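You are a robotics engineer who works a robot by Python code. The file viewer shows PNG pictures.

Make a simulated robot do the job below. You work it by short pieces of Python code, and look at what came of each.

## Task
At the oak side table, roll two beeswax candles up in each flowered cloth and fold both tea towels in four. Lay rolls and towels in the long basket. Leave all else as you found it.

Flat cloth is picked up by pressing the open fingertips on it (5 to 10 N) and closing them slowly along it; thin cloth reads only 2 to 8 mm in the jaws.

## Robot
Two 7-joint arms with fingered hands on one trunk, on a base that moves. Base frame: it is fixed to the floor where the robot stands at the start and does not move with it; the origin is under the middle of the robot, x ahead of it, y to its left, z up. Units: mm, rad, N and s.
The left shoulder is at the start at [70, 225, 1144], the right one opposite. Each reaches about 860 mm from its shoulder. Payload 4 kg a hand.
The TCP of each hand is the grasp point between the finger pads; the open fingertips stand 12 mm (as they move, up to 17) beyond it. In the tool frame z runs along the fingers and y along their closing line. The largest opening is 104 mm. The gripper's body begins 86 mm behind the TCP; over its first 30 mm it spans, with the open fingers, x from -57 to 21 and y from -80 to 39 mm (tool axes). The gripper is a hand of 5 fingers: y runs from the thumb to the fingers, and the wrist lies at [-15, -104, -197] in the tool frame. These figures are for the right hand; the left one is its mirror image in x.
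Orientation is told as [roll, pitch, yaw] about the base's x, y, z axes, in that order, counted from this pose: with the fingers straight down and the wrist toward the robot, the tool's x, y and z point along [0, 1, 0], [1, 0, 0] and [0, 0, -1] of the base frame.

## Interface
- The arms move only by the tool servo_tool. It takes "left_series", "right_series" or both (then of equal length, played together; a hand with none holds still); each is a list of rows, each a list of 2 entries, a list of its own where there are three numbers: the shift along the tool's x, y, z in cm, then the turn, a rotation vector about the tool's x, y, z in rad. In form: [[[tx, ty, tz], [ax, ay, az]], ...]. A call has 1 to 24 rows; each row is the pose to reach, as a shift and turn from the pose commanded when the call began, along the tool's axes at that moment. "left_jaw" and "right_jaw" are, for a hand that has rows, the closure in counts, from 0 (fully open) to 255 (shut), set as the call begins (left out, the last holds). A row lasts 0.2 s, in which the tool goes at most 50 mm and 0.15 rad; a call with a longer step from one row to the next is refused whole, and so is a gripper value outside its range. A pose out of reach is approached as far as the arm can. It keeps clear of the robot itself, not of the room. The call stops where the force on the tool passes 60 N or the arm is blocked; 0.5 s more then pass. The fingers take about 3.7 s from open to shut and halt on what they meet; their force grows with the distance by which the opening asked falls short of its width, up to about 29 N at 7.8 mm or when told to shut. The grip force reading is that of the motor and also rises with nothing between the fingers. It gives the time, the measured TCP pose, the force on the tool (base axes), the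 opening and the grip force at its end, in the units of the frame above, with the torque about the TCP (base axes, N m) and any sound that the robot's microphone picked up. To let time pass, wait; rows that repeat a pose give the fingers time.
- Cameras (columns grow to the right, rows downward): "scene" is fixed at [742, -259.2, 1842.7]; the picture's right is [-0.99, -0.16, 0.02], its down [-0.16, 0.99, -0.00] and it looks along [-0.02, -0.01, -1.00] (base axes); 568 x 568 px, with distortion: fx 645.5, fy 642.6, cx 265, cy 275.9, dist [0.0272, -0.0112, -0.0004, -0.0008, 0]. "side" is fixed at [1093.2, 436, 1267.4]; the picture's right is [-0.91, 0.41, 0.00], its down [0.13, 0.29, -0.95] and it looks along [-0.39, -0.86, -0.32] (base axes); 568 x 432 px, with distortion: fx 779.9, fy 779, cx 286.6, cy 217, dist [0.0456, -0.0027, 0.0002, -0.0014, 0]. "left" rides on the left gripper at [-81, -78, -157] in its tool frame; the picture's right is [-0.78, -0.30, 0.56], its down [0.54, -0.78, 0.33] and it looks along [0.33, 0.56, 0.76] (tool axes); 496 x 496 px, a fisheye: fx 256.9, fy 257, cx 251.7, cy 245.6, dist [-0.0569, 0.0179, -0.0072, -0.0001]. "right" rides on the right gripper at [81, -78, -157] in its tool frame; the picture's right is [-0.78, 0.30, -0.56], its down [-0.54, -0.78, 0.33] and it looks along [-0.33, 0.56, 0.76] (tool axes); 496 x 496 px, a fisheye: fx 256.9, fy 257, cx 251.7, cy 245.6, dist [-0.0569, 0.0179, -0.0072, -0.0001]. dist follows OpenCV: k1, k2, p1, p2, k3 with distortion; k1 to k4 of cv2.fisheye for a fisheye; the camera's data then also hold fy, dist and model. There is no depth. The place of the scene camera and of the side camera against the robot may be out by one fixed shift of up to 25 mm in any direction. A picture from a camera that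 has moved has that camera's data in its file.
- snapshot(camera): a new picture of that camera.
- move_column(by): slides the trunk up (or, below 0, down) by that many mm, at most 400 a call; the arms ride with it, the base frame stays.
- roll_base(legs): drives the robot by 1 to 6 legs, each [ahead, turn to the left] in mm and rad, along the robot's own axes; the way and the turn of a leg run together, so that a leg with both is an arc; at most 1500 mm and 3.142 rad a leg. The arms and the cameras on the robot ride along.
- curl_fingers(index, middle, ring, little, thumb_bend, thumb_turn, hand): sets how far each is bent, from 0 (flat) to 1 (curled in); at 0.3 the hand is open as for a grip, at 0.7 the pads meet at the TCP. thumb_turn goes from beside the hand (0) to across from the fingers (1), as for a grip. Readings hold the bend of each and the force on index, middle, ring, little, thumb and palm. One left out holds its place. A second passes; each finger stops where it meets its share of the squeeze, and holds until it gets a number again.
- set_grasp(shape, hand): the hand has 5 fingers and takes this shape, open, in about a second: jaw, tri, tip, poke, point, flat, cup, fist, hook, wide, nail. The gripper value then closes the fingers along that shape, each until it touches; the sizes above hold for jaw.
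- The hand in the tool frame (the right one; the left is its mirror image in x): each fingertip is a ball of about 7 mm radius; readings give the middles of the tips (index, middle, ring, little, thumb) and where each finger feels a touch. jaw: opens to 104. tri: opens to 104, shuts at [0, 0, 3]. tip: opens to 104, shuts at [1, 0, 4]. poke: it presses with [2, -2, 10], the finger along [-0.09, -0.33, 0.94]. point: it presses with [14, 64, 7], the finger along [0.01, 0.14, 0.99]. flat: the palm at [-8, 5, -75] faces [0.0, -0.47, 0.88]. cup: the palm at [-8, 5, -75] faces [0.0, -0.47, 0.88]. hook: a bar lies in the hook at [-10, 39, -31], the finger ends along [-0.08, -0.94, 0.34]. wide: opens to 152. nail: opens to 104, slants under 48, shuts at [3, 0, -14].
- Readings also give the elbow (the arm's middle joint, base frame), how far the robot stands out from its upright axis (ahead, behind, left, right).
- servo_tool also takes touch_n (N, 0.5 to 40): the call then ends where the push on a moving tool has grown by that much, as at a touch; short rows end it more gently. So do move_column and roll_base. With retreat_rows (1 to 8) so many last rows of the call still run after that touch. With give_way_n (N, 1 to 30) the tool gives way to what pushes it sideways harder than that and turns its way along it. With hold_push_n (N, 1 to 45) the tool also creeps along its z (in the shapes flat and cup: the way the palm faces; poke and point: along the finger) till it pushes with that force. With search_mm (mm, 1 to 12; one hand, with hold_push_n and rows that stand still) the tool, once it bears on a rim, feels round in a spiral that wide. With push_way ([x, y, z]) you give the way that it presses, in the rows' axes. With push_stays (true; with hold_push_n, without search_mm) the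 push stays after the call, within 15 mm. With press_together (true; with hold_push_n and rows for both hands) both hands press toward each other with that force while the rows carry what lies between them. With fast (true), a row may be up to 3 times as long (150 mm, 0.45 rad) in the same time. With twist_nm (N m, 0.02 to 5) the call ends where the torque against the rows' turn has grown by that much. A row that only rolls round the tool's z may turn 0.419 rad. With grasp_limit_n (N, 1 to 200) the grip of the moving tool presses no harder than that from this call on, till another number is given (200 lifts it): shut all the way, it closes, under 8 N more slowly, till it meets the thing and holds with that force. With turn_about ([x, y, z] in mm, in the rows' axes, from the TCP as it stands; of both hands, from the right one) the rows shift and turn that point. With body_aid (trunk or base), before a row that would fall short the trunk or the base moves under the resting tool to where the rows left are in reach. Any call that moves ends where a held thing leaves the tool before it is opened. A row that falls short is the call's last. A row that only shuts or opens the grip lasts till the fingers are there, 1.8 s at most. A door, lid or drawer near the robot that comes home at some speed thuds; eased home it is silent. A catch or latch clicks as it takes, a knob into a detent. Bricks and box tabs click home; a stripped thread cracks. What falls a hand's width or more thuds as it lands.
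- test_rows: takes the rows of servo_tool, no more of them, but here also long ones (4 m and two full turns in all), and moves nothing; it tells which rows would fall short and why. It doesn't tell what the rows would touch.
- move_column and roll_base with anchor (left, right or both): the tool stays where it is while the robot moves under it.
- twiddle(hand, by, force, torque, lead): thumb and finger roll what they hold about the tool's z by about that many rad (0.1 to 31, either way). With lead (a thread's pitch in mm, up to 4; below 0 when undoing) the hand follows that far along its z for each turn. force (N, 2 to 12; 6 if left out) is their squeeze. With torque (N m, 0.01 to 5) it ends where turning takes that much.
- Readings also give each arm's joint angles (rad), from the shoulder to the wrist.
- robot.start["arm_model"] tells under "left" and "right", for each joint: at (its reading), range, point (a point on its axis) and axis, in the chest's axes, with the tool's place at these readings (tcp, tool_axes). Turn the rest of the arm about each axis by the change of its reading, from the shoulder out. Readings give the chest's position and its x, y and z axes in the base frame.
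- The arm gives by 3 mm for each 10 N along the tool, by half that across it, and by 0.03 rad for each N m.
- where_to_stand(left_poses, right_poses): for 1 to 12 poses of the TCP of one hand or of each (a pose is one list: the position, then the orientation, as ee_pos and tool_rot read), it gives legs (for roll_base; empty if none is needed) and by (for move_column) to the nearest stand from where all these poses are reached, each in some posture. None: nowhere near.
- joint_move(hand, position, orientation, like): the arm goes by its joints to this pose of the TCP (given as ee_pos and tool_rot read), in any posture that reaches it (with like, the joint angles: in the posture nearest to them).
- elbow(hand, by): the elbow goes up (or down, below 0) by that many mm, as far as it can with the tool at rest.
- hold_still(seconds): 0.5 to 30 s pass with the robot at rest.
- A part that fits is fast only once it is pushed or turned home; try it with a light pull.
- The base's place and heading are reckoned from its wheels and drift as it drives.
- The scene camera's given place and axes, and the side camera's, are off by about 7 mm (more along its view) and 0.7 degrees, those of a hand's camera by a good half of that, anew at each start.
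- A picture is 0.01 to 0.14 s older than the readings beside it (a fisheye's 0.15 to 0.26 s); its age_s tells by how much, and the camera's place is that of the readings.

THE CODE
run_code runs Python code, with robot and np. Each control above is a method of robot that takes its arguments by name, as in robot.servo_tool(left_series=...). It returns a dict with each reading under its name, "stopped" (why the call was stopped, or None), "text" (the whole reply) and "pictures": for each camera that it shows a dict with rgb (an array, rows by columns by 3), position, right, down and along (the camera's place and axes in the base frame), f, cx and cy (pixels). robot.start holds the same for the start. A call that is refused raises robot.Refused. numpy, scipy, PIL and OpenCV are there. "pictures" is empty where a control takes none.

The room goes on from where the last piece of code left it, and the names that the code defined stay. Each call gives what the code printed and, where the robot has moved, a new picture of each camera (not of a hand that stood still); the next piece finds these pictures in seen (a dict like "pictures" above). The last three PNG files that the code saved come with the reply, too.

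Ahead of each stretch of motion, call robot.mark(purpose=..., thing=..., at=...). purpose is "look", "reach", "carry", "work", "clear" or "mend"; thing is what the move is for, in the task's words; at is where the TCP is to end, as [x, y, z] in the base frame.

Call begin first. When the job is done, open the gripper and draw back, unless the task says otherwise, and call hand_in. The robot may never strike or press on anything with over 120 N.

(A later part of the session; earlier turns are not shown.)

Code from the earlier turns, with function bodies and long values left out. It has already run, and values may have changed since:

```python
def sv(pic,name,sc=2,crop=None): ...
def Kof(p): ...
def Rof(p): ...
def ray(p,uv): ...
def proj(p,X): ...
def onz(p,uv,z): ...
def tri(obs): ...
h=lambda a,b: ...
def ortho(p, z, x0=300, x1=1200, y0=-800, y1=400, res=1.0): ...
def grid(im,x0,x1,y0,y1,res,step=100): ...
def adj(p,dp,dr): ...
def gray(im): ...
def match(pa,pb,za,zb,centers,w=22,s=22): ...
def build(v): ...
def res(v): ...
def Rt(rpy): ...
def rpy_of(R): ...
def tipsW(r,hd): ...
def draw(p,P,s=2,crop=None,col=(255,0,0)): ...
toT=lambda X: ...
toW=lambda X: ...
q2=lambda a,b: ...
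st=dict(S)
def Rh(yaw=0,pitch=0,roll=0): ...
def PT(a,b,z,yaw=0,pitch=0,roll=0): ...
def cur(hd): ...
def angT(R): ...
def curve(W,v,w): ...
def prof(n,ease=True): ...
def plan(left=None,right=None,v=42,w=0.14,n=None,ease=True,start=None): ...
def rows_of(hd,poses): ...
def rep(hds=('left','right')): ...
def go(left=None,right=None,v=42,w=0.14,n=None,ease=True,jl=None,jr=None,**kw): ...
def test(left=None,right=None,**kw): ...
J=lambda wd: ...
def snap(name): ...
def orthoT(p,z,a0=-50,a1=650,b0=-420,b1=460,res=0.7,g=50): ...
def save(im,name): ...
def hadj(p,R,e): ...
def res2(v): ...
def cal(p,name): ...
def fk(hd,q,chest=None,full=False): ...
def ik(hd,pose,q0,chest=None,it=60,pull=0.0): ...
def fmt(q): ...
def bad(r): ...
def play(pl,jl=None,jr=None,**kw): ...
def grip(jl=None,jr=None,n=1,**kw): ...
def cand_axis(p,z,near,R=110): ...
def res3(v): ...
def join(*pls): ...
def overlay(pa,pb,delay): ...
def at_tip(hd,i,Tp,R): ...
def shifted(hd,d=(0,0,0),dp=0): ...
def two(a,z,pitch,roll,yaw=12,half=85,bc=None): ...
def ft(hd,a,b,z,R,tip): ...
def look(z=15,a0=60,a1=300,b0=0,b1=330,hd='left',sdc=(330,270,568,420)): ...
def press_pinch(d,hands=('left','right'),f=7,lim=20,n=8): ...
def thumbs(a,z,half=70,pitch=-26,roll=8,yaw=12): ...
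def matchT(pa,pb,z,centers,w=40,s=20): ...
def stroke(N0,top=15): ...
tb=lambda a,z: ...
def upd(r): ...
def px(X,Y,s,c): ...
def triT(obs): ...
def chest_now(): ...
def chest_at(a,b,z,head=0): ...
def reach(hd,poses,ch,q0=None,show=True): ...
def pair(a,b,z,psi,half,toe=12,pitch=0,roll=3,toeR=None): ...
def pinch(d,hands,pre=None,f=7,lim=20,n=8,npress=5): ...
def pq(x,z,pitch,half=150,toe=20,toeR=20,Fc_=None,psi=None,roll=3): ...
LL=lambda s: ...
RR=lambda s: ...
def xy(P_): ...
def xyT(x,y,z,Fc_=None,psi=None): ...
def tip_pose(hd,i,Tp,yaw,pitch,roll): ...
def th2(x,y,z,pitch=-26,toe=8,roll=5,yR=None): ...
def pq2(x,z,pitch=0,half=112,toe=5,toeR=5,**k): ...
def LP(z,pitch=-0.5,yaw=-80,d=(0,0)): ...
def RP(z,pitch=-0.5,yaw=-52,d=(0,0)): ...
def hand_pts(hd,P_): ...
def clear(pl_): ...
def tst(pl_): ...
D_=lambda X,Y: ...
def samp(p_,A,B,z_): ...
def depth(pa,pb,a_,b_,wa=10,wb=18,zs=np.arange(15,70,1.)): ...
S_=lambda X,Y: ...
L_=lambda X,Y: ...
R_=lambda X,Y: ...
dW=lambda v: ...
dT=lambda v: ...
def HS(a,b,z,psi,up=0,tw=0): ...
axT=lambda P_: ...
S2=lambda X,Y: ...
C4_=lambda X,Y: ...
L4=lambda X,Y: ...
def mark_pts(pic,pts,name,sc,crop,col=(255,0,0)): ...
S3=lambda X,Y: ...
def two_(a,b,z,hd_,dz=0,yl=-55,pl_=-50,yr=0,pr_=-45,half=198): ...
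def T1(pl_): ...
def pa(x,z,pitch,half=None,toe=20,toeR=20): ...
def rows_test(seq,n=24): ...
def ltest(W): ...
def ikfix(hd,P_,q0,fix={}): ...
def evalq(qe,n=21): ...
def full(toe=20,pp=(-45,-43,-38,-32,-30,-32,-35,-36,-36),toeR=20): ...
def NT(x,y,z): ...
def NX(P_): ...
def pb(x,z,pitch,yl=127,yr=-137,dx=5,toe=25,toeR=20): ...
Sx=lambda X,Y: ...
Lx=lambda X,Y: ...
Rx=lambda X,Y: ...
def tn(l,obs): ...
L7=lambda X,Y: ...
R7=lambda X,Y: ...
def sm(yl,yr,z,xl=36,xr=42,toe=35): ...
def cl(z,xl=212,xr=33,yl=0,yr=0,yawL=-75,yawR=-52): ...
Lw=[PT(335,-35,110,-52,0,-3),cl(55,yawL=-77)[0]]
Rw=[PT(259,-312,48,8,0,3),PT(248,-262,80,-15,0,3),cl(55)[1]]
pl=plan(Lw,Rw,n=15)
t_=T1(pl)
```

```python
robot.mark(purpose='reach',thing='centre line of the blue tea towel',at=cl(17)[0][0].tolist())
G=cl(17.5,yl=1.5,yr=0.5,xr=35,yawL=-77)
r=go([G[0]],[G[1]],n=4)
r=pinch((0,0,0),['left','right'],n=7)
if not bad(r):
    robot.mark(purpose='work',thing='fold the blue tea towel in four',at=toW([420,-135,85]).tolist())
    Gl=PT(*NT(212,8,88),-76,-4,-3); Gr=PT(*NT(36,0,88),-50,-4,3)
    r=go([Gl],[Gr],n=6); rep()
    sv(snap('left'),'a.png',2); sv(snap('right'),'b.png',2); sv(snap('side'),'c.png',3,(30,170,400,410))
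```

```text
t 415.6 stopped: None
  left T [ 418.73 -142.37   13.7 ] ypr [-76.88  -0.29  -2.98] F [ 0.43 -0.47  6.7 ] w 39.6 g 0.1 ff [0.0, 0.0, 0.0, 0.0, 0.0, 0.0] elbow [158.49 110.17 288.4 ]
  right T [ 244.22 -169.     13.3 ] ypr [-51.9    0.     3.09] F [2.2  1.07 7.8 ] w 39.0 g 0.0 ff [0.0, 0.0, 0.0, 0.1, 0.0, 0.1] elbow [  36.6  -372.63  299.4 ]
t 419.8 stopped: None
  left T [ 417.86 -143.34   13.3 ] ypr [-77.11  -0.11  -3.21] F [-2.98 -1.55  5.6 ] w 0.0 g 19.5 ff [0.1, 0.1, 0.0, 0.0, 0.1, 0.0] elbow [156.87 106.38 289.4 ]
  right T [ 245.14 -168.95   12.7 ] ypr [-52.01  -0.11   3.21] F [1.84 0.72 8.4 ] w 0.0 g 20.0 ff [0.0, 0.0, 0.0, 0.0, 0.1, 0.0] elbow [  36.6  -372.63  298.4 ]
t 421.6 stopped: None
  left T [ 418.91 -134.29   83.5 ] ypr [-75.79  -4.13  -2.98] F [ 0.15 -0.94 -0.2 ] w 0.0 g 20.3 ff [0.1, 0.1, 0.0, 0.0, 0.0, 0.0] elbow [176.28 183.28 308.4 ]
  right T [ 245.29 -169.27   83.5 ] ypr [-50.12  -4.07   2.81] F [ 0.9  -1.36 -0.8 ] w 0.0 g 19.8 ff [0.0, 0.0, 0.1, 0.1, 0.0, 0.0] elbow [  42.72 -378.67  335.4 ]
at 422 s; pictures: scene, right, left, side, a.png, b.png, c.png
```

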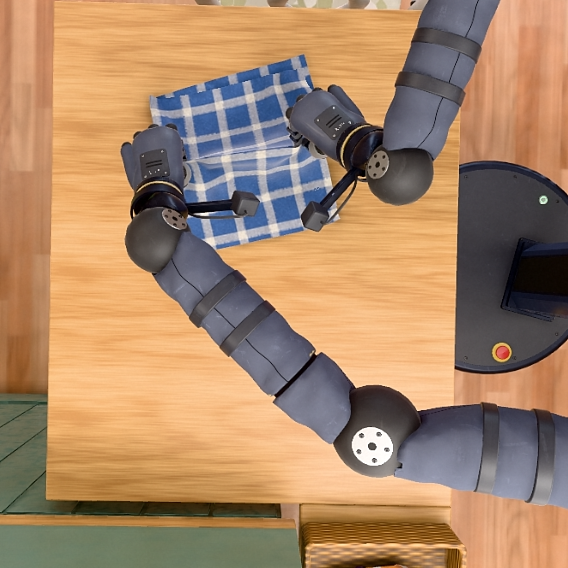

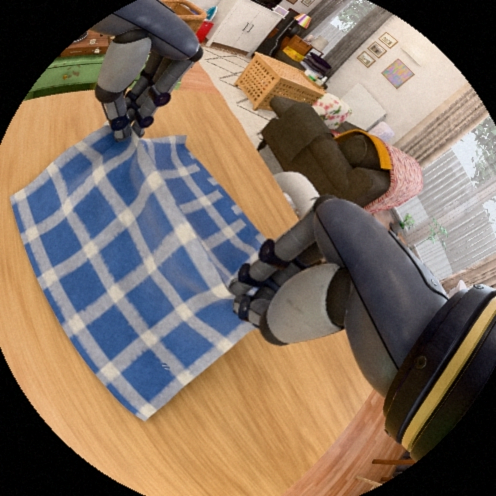

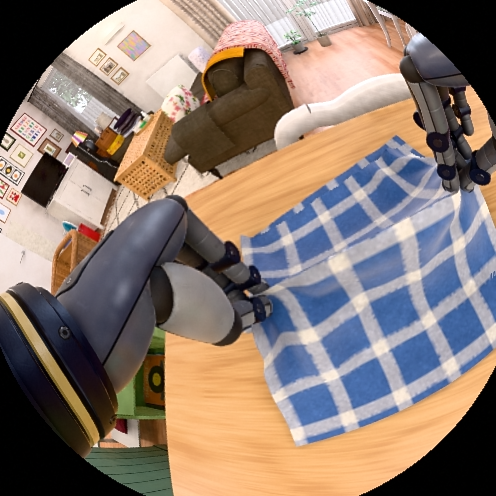

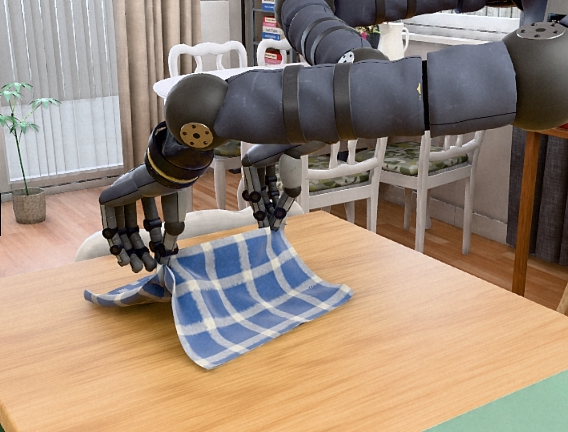

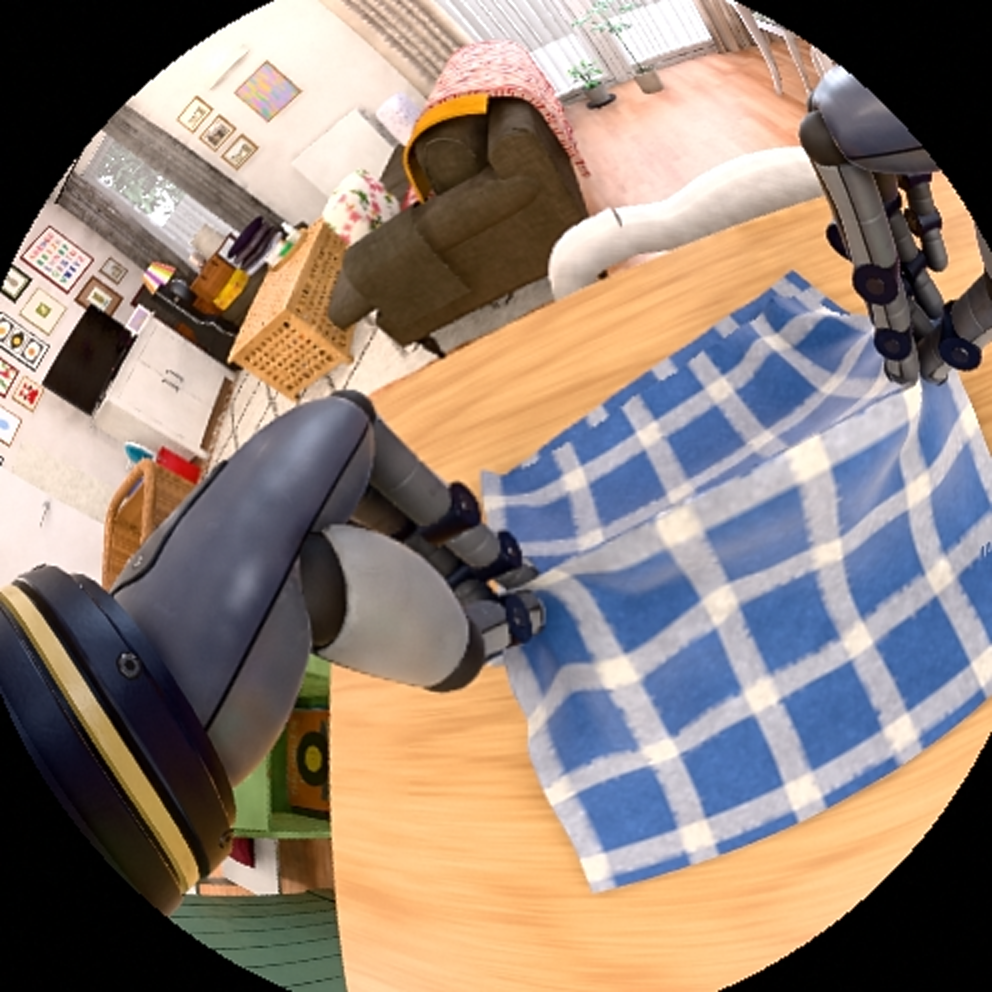

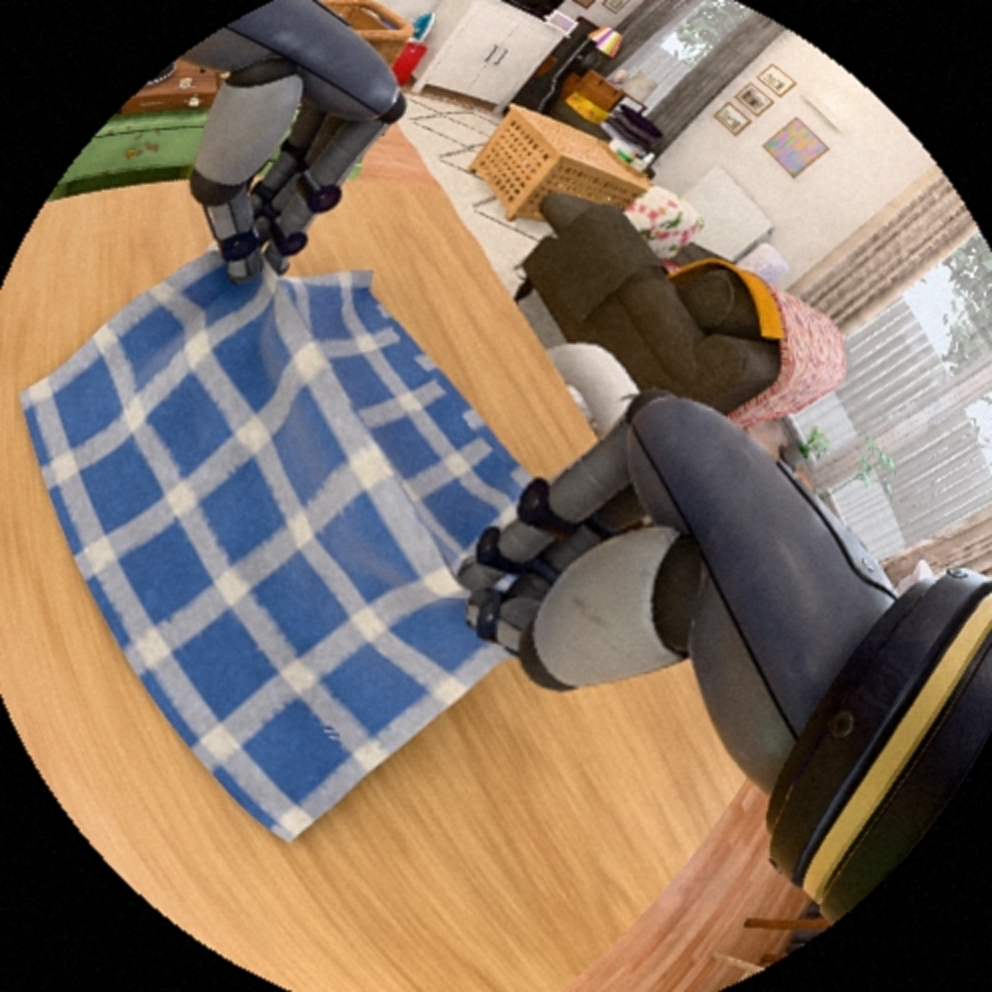

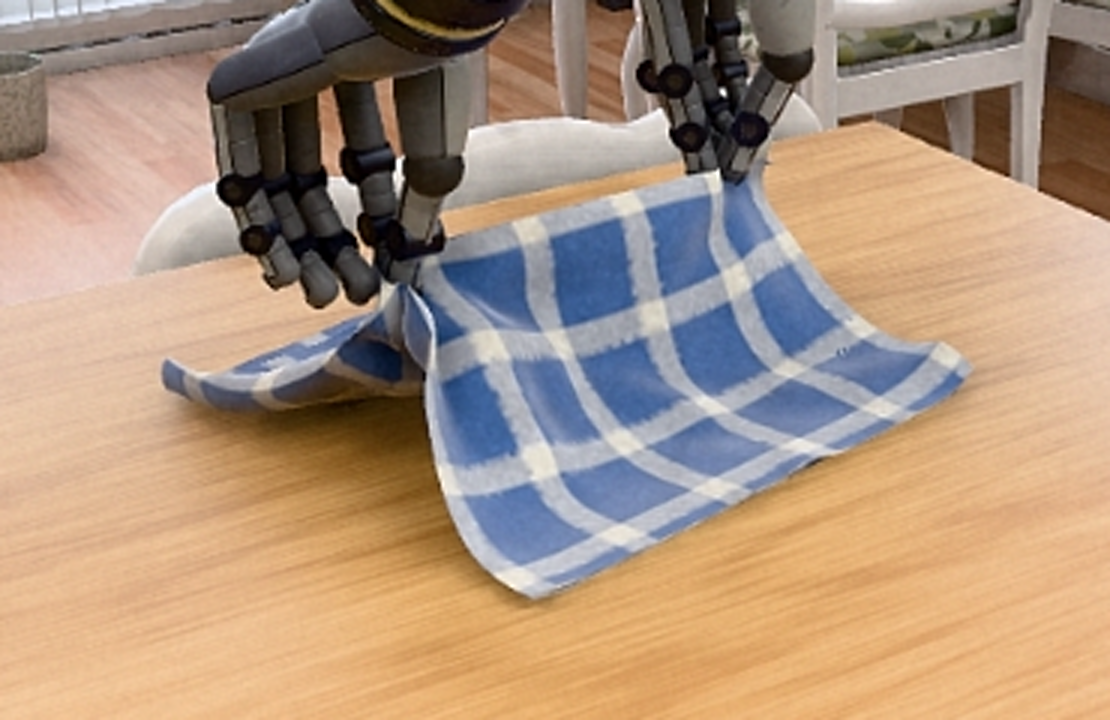

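```python
H2=88.5
seq=[pair(338,-140,150,-72,H2,0,-12,3,28),pair(350,-125,225,-65,H2,0,-20,3,28),pair(368,-65,310,-61,H2,0,-32,3,28),pair(388,40,392,-58,H2,0,-42,3,28)]
pl=plan(LL(seq),RR(seq),n=16); t_=T1(pl); print(t_,clear(pl))
if t_.startswith('every row'):
    robot.mark(purpose='carry',thing='blue tea towel, folded in four, to the long basket',at=seq[-1][0][0].tolist())
    r=play(pl); rep(); print(st['left_joint angles'],st['right_joint angles'],st['robot x, y, heading'],np.round(toT(st['chest position'])))
    sv(snap('left'),'a.png',2); sv(snap('right'),'b.png',2); sv(snap('side'),'c.png',2)
```

```text
every row is in reach [33, 38, 42, 45, 47, 50, 53, 56, 58, 60, 62, 63, 65, 66, 67, 67]
t 425.4 stopped: None
  left T [464.19  85.82 391.9 ] ypr [-58.03 -41.71  -3.09] F [-1.66 -2.16 -1.  ] w 0.0 g 20.3 ff [0.1, 0.1, 0.0, 0.0, 0.0, 0.0] elbow [114.86 406.8  360.4 ]
  right T [313.3   -7.09 391.8 ] ypr [-30.18 -41.83   3.21] F [-0.06 -1.   -1.2 ] w 0.0 g 19.8 ff [0.1, 0.0, 0.0, 0.0, 0.1, 0.0] elbow [  59.85 -227.48  506.4 ]
[1.368, 0.956, -0.986, 1.328, 2.128, -0.764, -0.693] [1.946, -0.187, -1.669, 1.536, 0.632, -1.876, 1.833] [180.6, -376.5, -0.082] [-264.    1.  390.]
at 427 s; pictures: scene, right, left, side, a.png, b.png, c.png
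```

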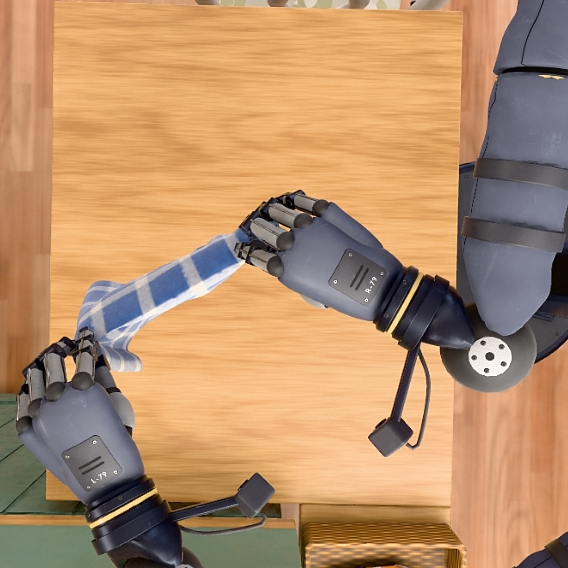

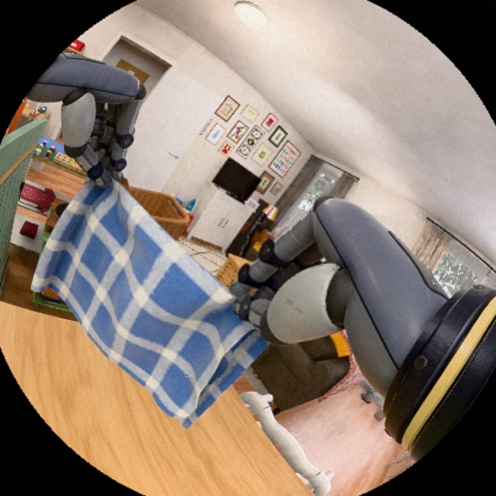

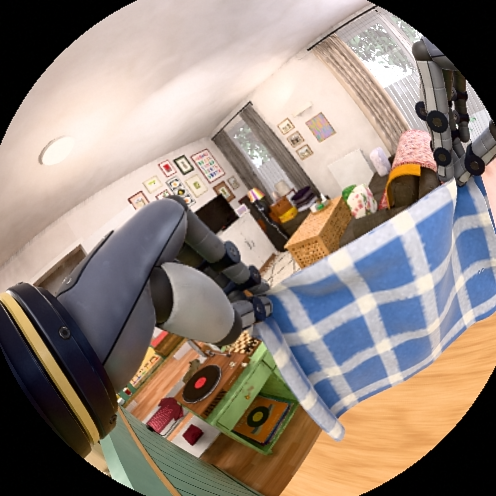

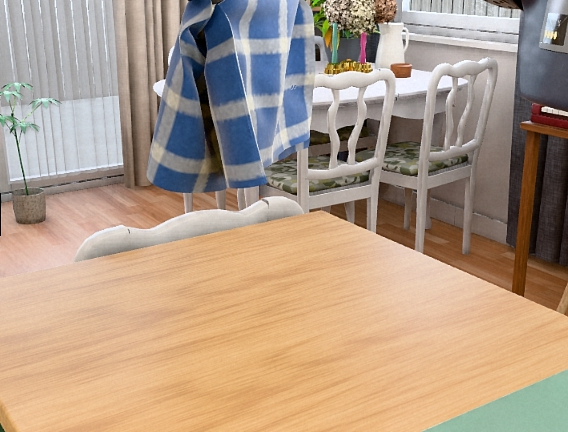

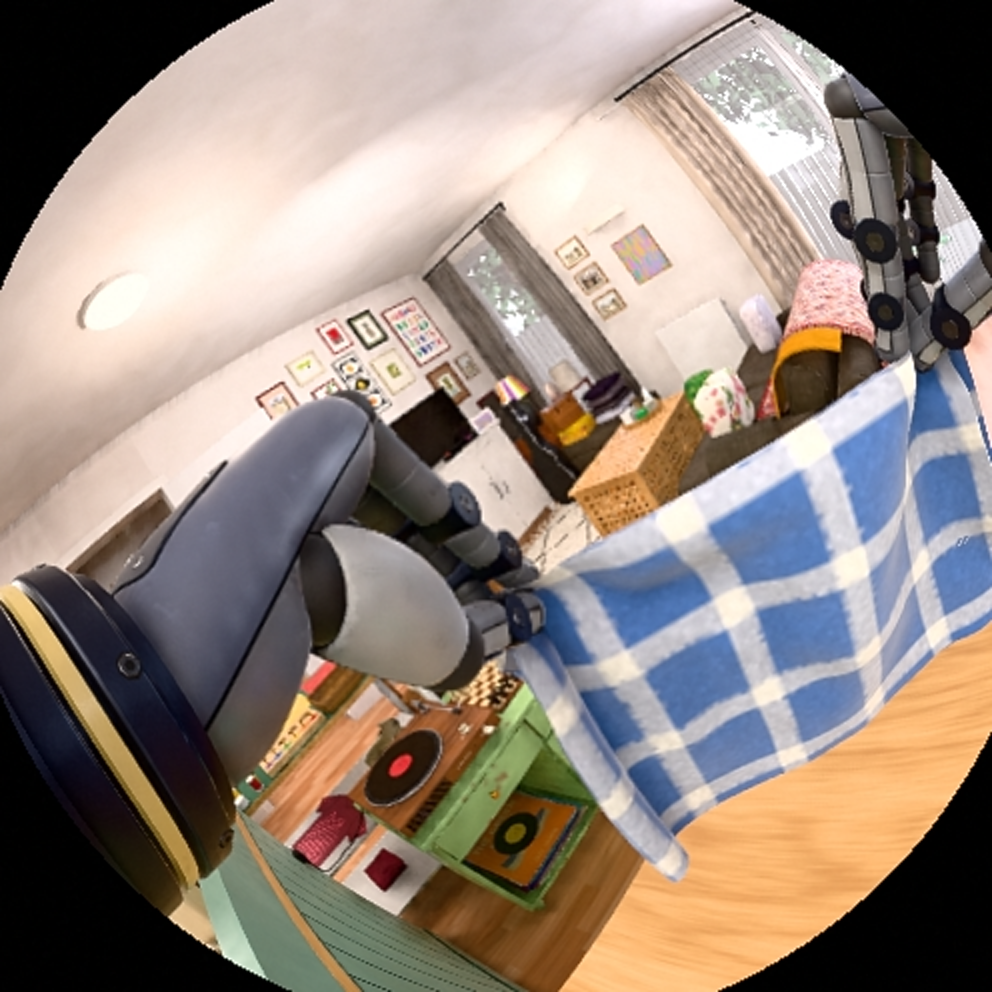

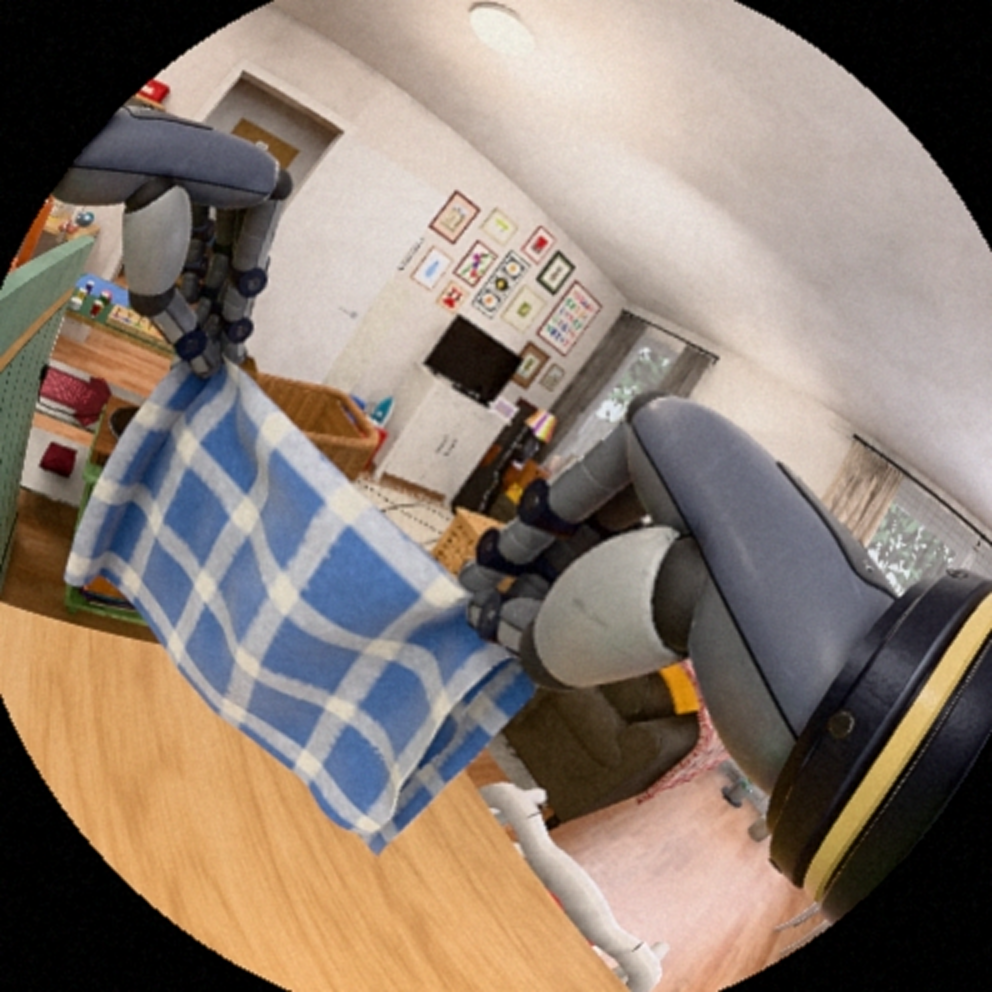

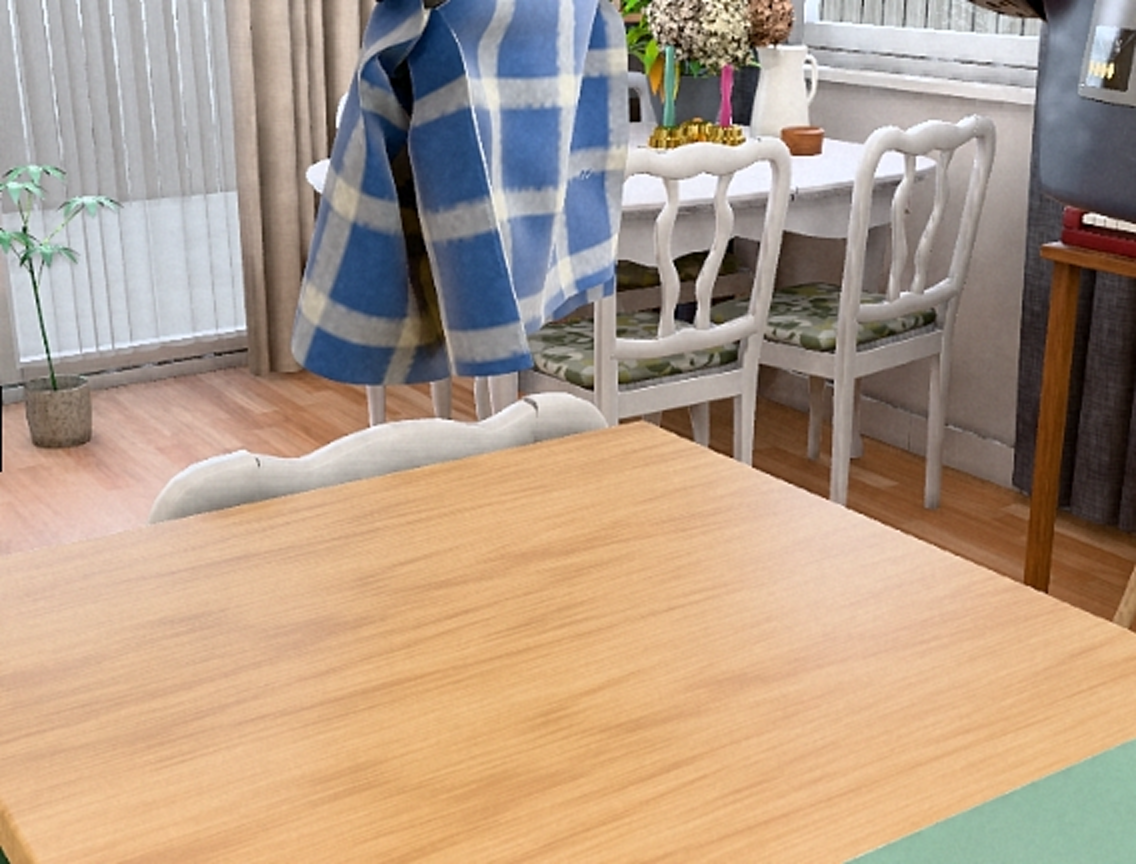

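```python
pR=snap('right');pS=snap('side');pC=snap('scene');pL=snap('left')
mid=(toT(cur('left')[0])+toT(cur('right')[0]))/2
f_=np.array([np.cos(np.radians(-58)),np.sin(np.radians(-58)),0]); l_=np.array([-f_[1],f_[0],0])
def rel(l,obs):
    X,e=triT(obs); d=X-mid; print(l,'fwd %.0f left %.0f z %.0f'%(d@f_,d@l_,d[2]),e)
rel('near-left corner',[(pL,S2(682,878)),(pR,S2(70,582)),(pS,S2(531,365))])
rel('near-right corner',[(pR,S2(372,835)),(pS,S2(614,275))])
sv(pC,'a.png',7,(55,215,265,390)); sv(pS,'b.png',5,(135,0,325,205))
```

```text
near-left corner fwd -54 left 89 z -153 [2.8, 2.9, 0.6]
near-right corner fwd 1 left -123 z -161 [2.8, 2.8]
at 428 s; pictures: a.png, b.png
```

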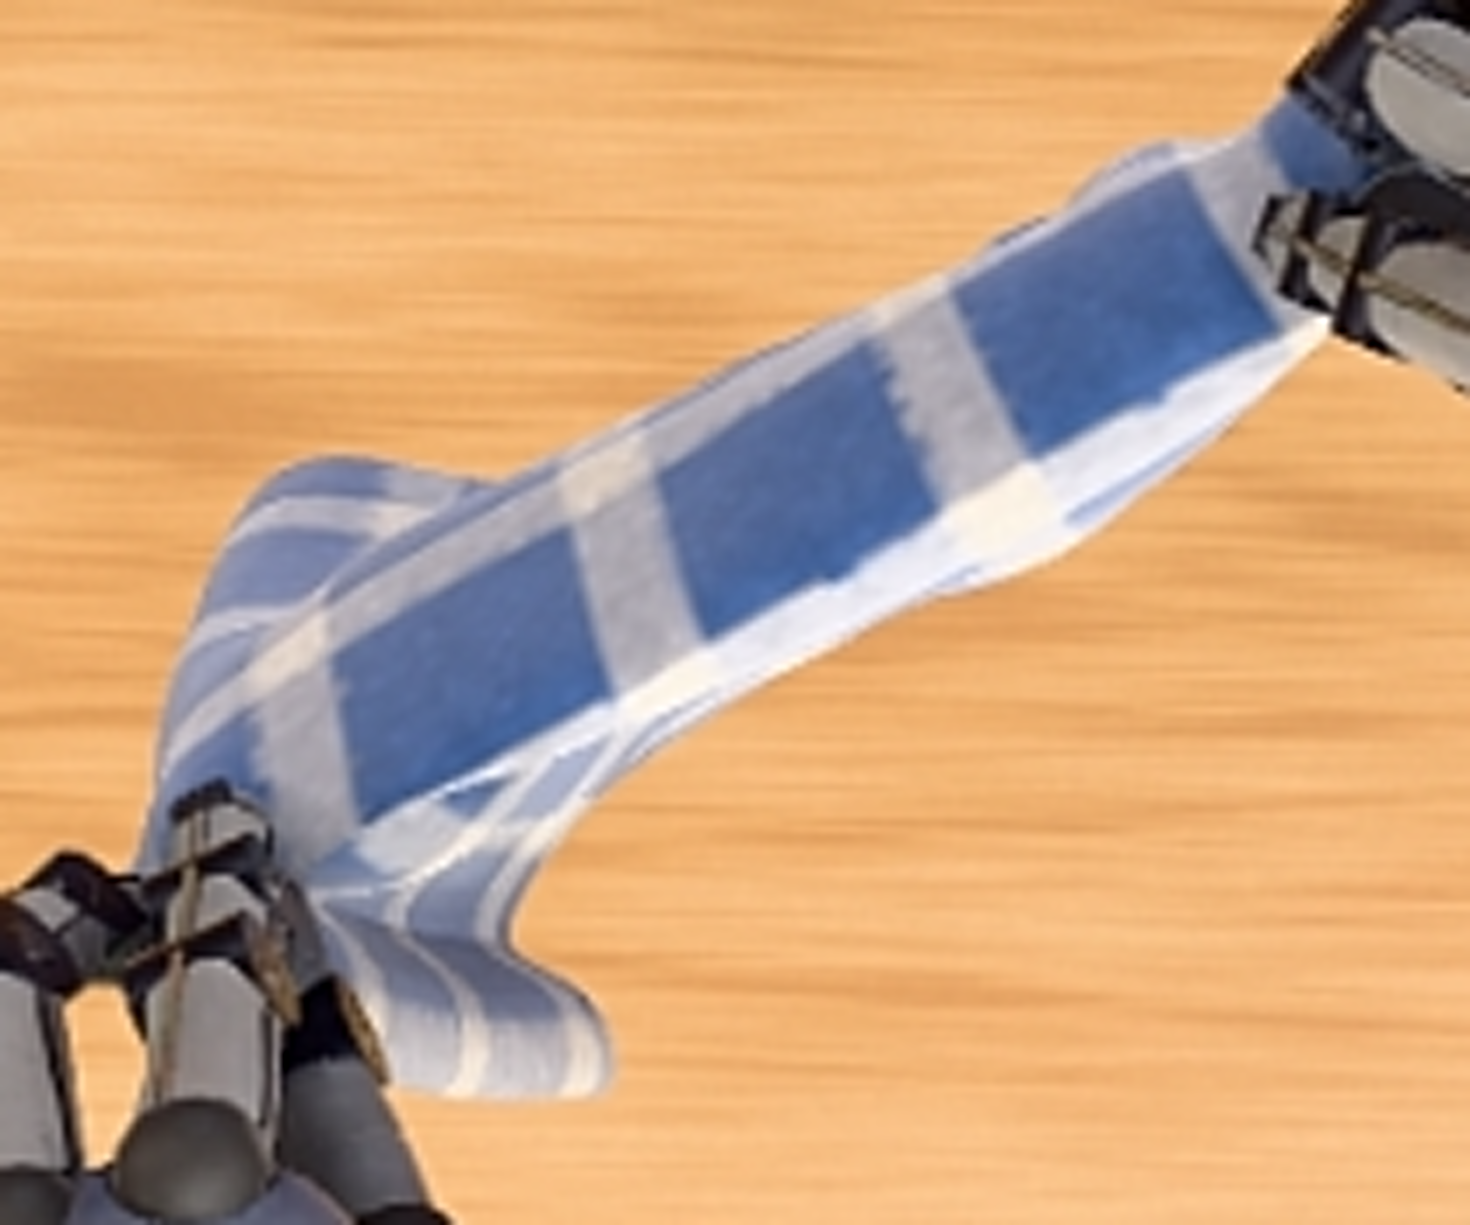

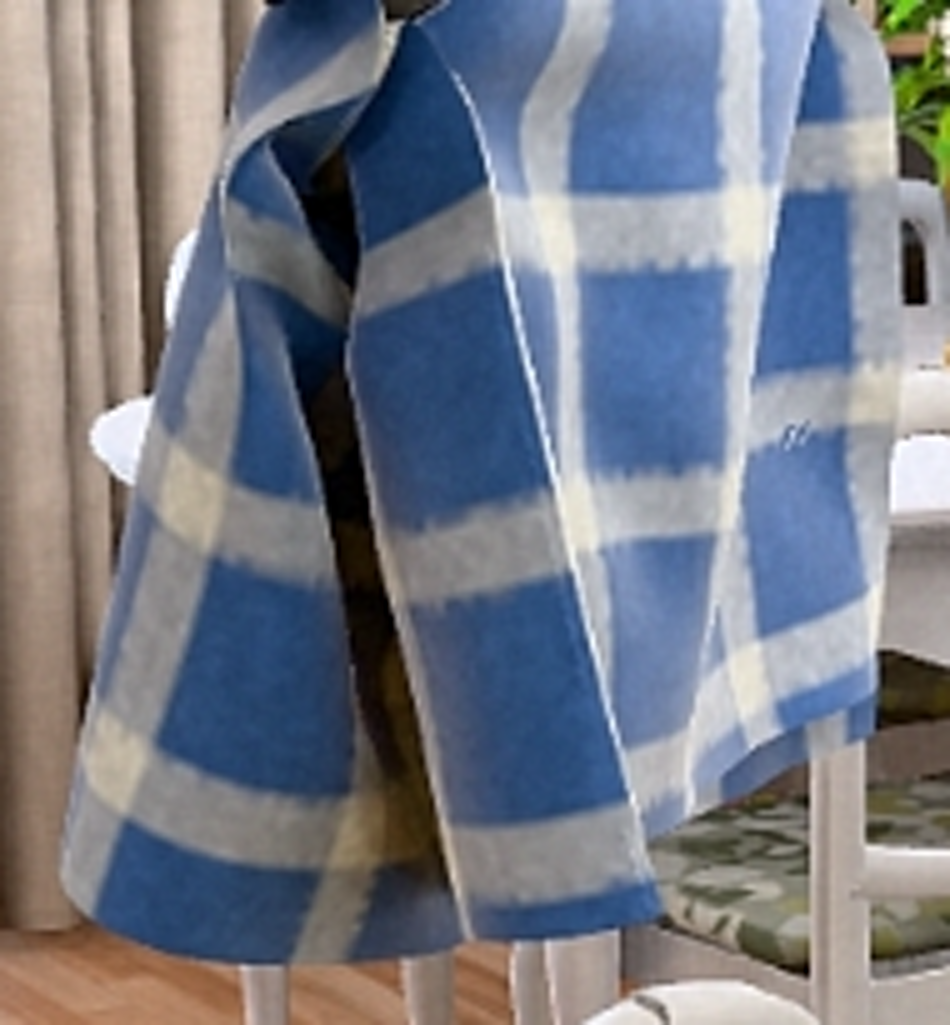

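```python
robot.mark(purpose='carry',thing='blue tea towel, folded in four, to the long basket',at=toW([36,671,391]).tolist())
r=upd(robot.roll_base(legs=[[0,1.012]])); rep(); print(st['robot x, y, heading'])
pR=snap('right');pL=snap('left');pC=snap('scene')
sv(pL,'a.png',2); sv(pR,'b.png',2)
```

```text
t 430.8 stopped: None
  left T [ 32.72 670.41 392.2 ] ypr [  1.39 -41.71  -3.09] F [ 1.   -1.37 -1.1 ] w 0.0 g 20.2 ff [0.1, 0.0, 0.0, 0.0, 0.1, 0.1] elbow [-421.73  534.28  360.4 ]
  right T [ 37.32 493.66 391.4 ] ypr [ 29.69 -41.71   3.32] F [ 2.31 -0.77  0.3 ] w 0.0 g 20.1 ff [0.1, 0.0, 0.0, 0.0, 0.1, 0.0] elbow [ 98.98 162.24 505.4 ]
[181.7, -379.6, 0.961]
at 431 s; pictures: scene, right, left, side, a.png, b.png
```

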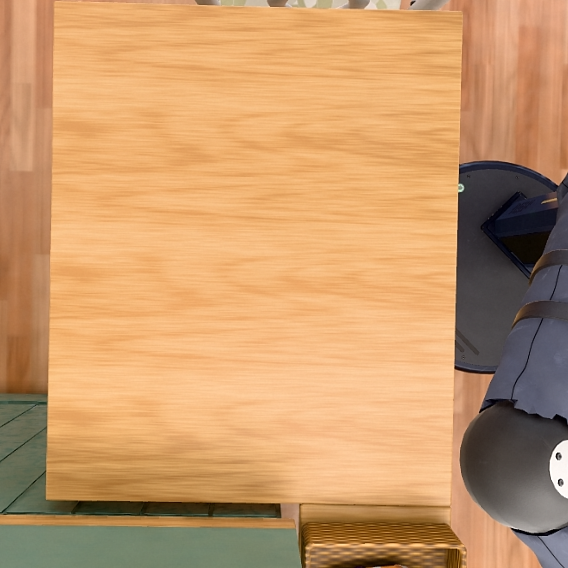

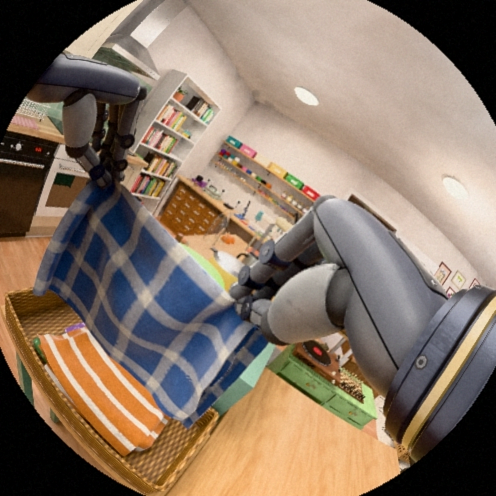

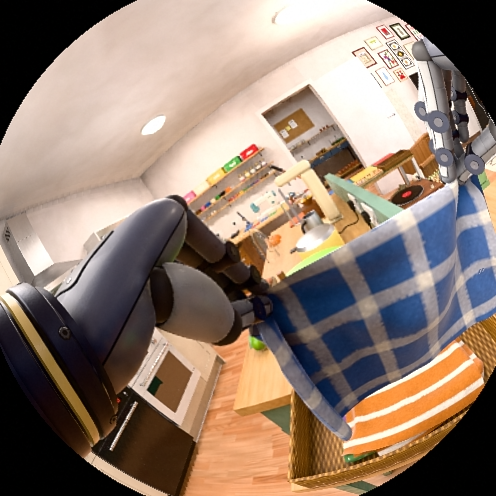

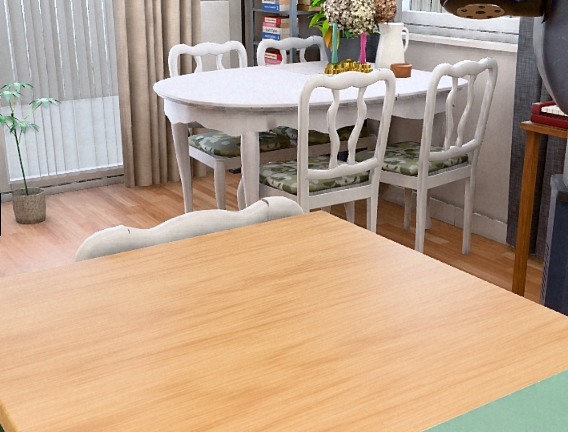

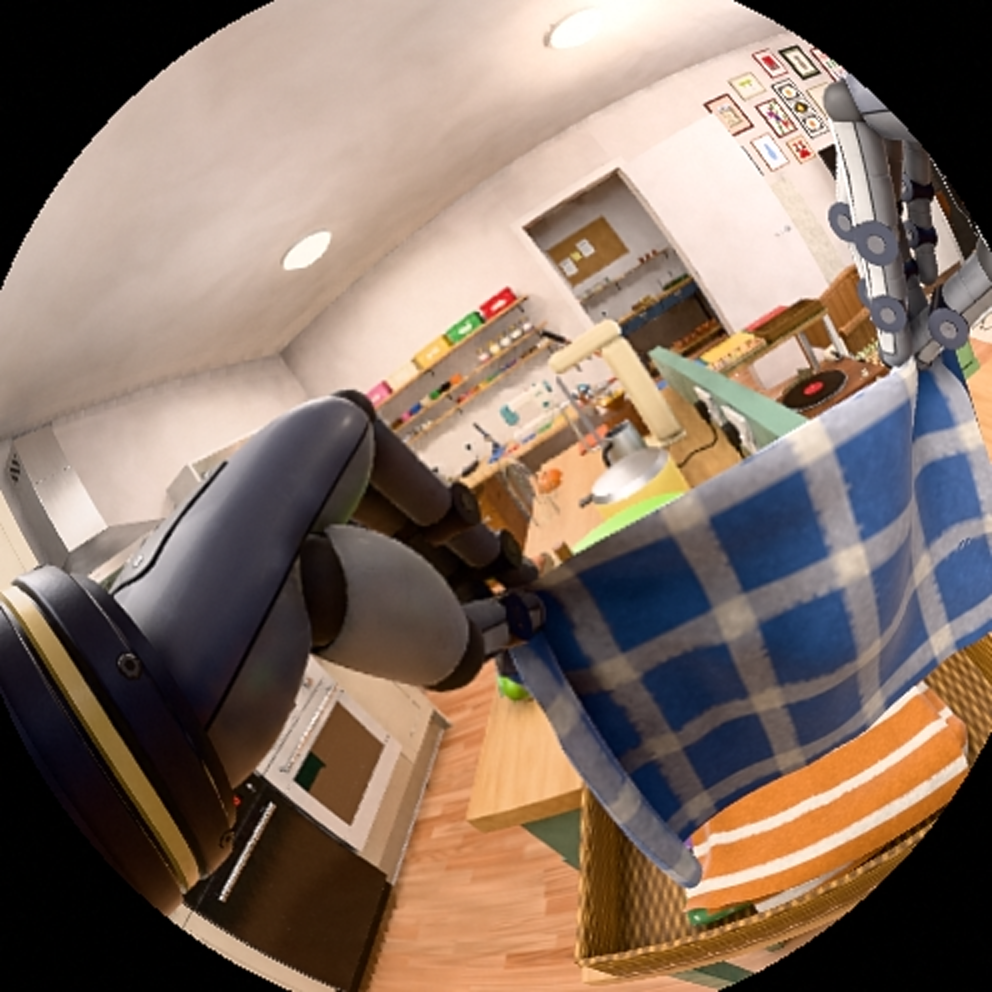

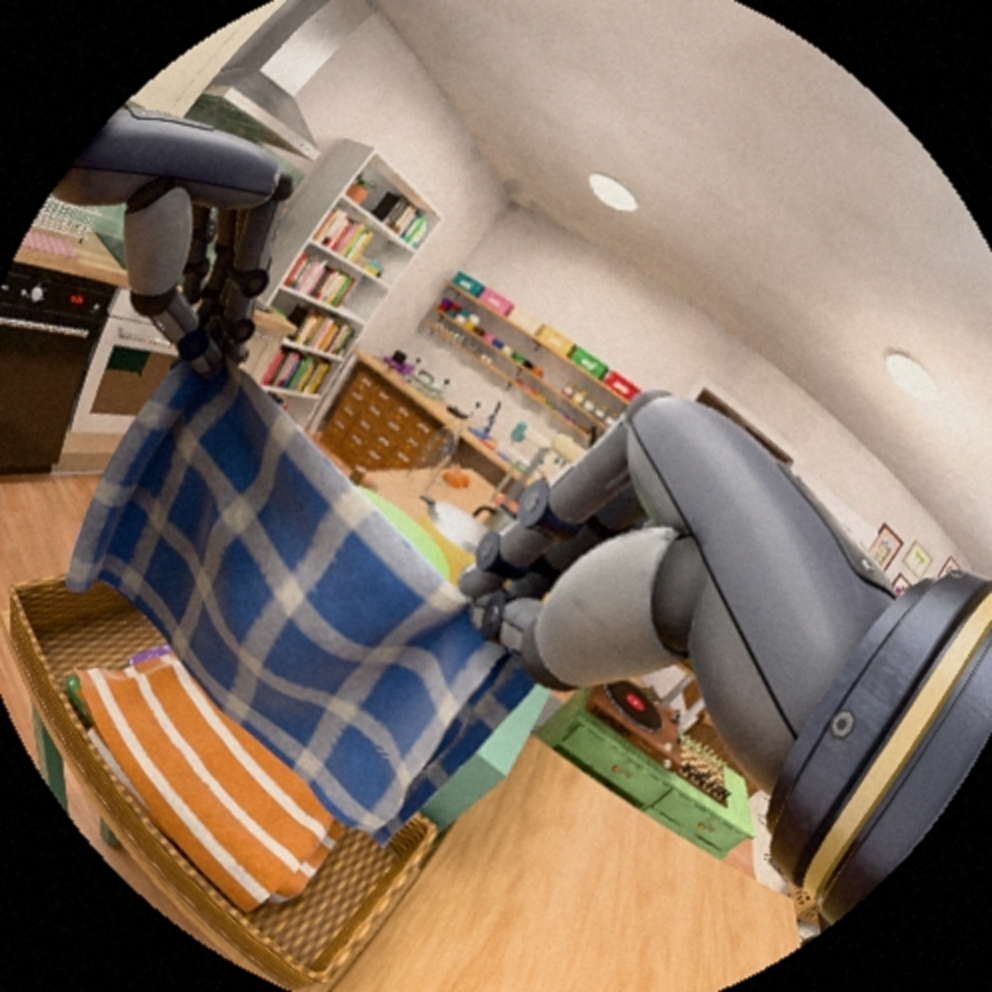

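```python
print('near-left rim',triT([(pL,S2(580,964)),(pR,S2(10,586))]))
save(np.hstack([orthoT(pL,80,-60,260,370,850,.7,50),orthoT(pR,80,-60,260,370,850,.7,50)]),'a.png')
def pk(a,z,pitch,toe=0,toeR=28,b=600): return pair(a,b,z,0,H2,toe,pitch,3,toeR)
seqA=[pk(-45,320,-38,b=592),pk(-88,245,-34),pk(-80,208,-34)]
seqB=[pk(-20,198,-34),pk(60,190,-34),pk(122,165,-34,-4),pk(160,118,-32,-7,26),pk(176,72,-28,-8,24)]
o=rows_test(seqA+seqB); print(o[:3])
```

```text
near-left rim (array([-13.9, 813.2,  81.7]), [1.7, 1.7])
(15, ["right hand would fall short: row 3, 4, 5, 6, 7 (row 3: the arm would meet the robot's body; short by 25.0 mm and 0.017 rad; another posture of the arm reaches the last pose; with body_aid the robot looks for a place from which the rows are in reach)"], 30)
at 434 s; pictures: scene, side, a.png
```

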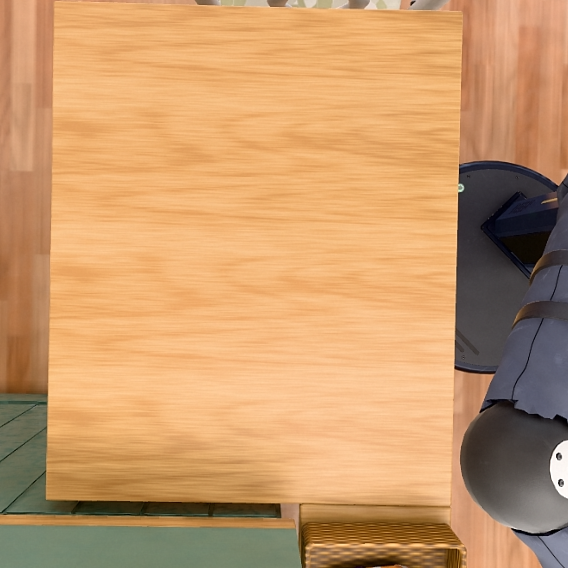

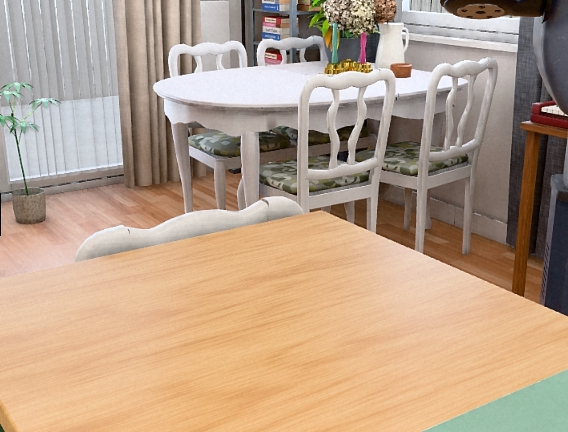

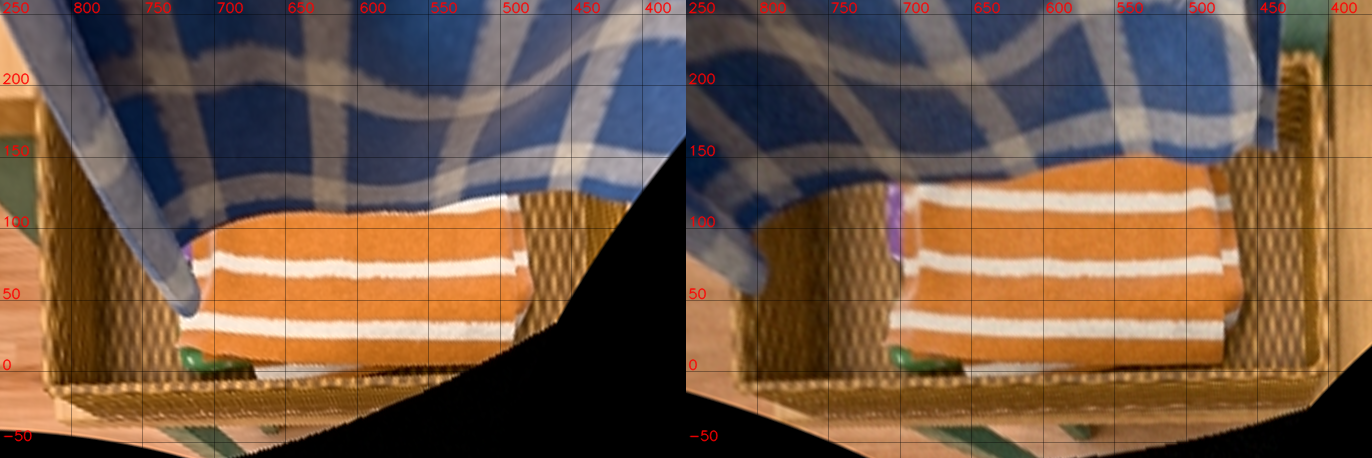

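```python
def pk(a,z,pitch,toe=0,toeR=28,b=600,psi=0): return pair(a,b,z,psi,H2,toe,pitch,3,toeR)
for psi,a0,tR in ((18,-58,28),(24,-52,26),(14,-62,30)):
    seqA=[pk(-25,320,-38,0,28,592,psi*.6),pk(a0-4,248,-34,0,tR,598,psi),pk(a0+4,208,-34,0,tR,600,psi)]
    seqB=[pk(0,198,-34,0,28,600,psi*.6),pk(62,190,-34,0,28,600,psi*.2),pk(122,165,-34,-4),pk(158,118,-32,-7,26),pk(173,72,-28,-8,24)]
    o=rows_test(seqA+seqB); print(psi,a0,o[:3],np.round(toT(seqA[1][0][0])),np.round(toT(seqA[1][1][0])))
```

```text
18 -58 (15, ['every row is in reach'], 30) [-89. 682. 248.] [-35. 514. 248.]
24 -52 (15, ['every row is in reach'], 30) [-92. 679. 248.] [-20. 517. 248.]
14 -62 (15, ['every row is in reach'], 30) [-87. 684. 248.] [-45. 512. 248.]
at 434 s; pictures: scene, side
```

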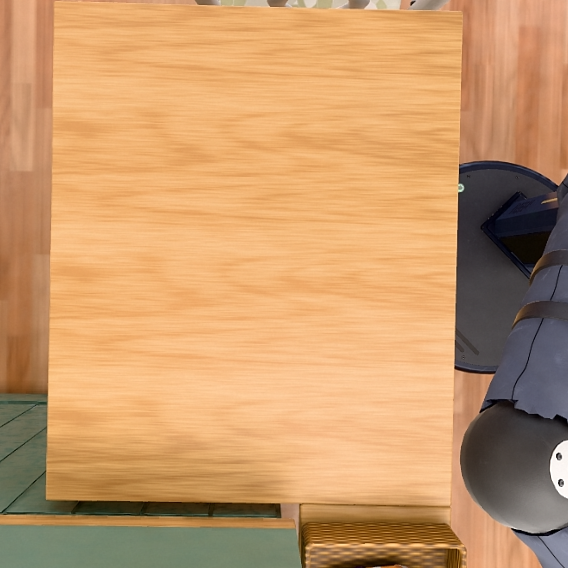

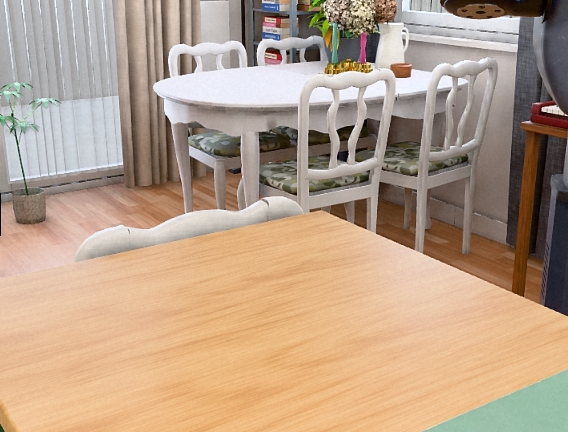

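```python
psi,a0,tR=15,-62,30
seqA=[pk(-25,320,-38,0,28,592,psi*.6),pk(a0-4,250,-34,0,tR,598,psi),pk(a0+4,208,-34,0,tR,600,psi)]
seqB=[pk(0,198,-34,0,28,600,psi*.6),pk(62,190,-34,0,28,600,psi*.2),pk(118,167,-34,-4)]
pl=plan(LL(seqA+seqB),RR(seqA+seqB),n=22); t_=T1(pl); print(t_[:200],min(clear(pl)))
if t_.startswith('every row'):
    robot.mark(purpose='carry',thing='blue tea towel into the long basket',at=toW([173,688,72]).tolist())
    r=play(pl); rep(); print(st['left_joint angles'],st['right_joint angles'])
    pR=snap('right');pL=snap('left'); sv(pL,'a.png',2); sv(pR,'b.png',2)
```

```text
every row is in reach 52
t 439.2 stopped: None
  left T [117.55 688.53 166.9 ] ypr [  4.02 -33.98  -3.04] F [-0.23 -0.77  0.2 ] w 0.0 g 20.1 ff [0.0, 0.0, 0.1, 0.1, 0.0, 0.1] elbow [-331.21  517.75  283.4 ]
  right T [117.34 511.43 167.6 ] ypr [ 27.97 -33.92   3.09] F [ 1.21 -1.92 -0.4 ] w 0.0 g 20.1 ff [0.0, 0.0, 0.1, 0.0, 0.0, 0.0] elbow [137.72 144.89 295.4 ]
[1.134, 0.644, -1.059, 0.958, 2.155, -0.621, -1.051] [1.281, -0.056, -1.595, 1.395, 0.059, -1.696, 1.723]
at 439 s; pictures: scene, right, left, side, a.png, b.png
```

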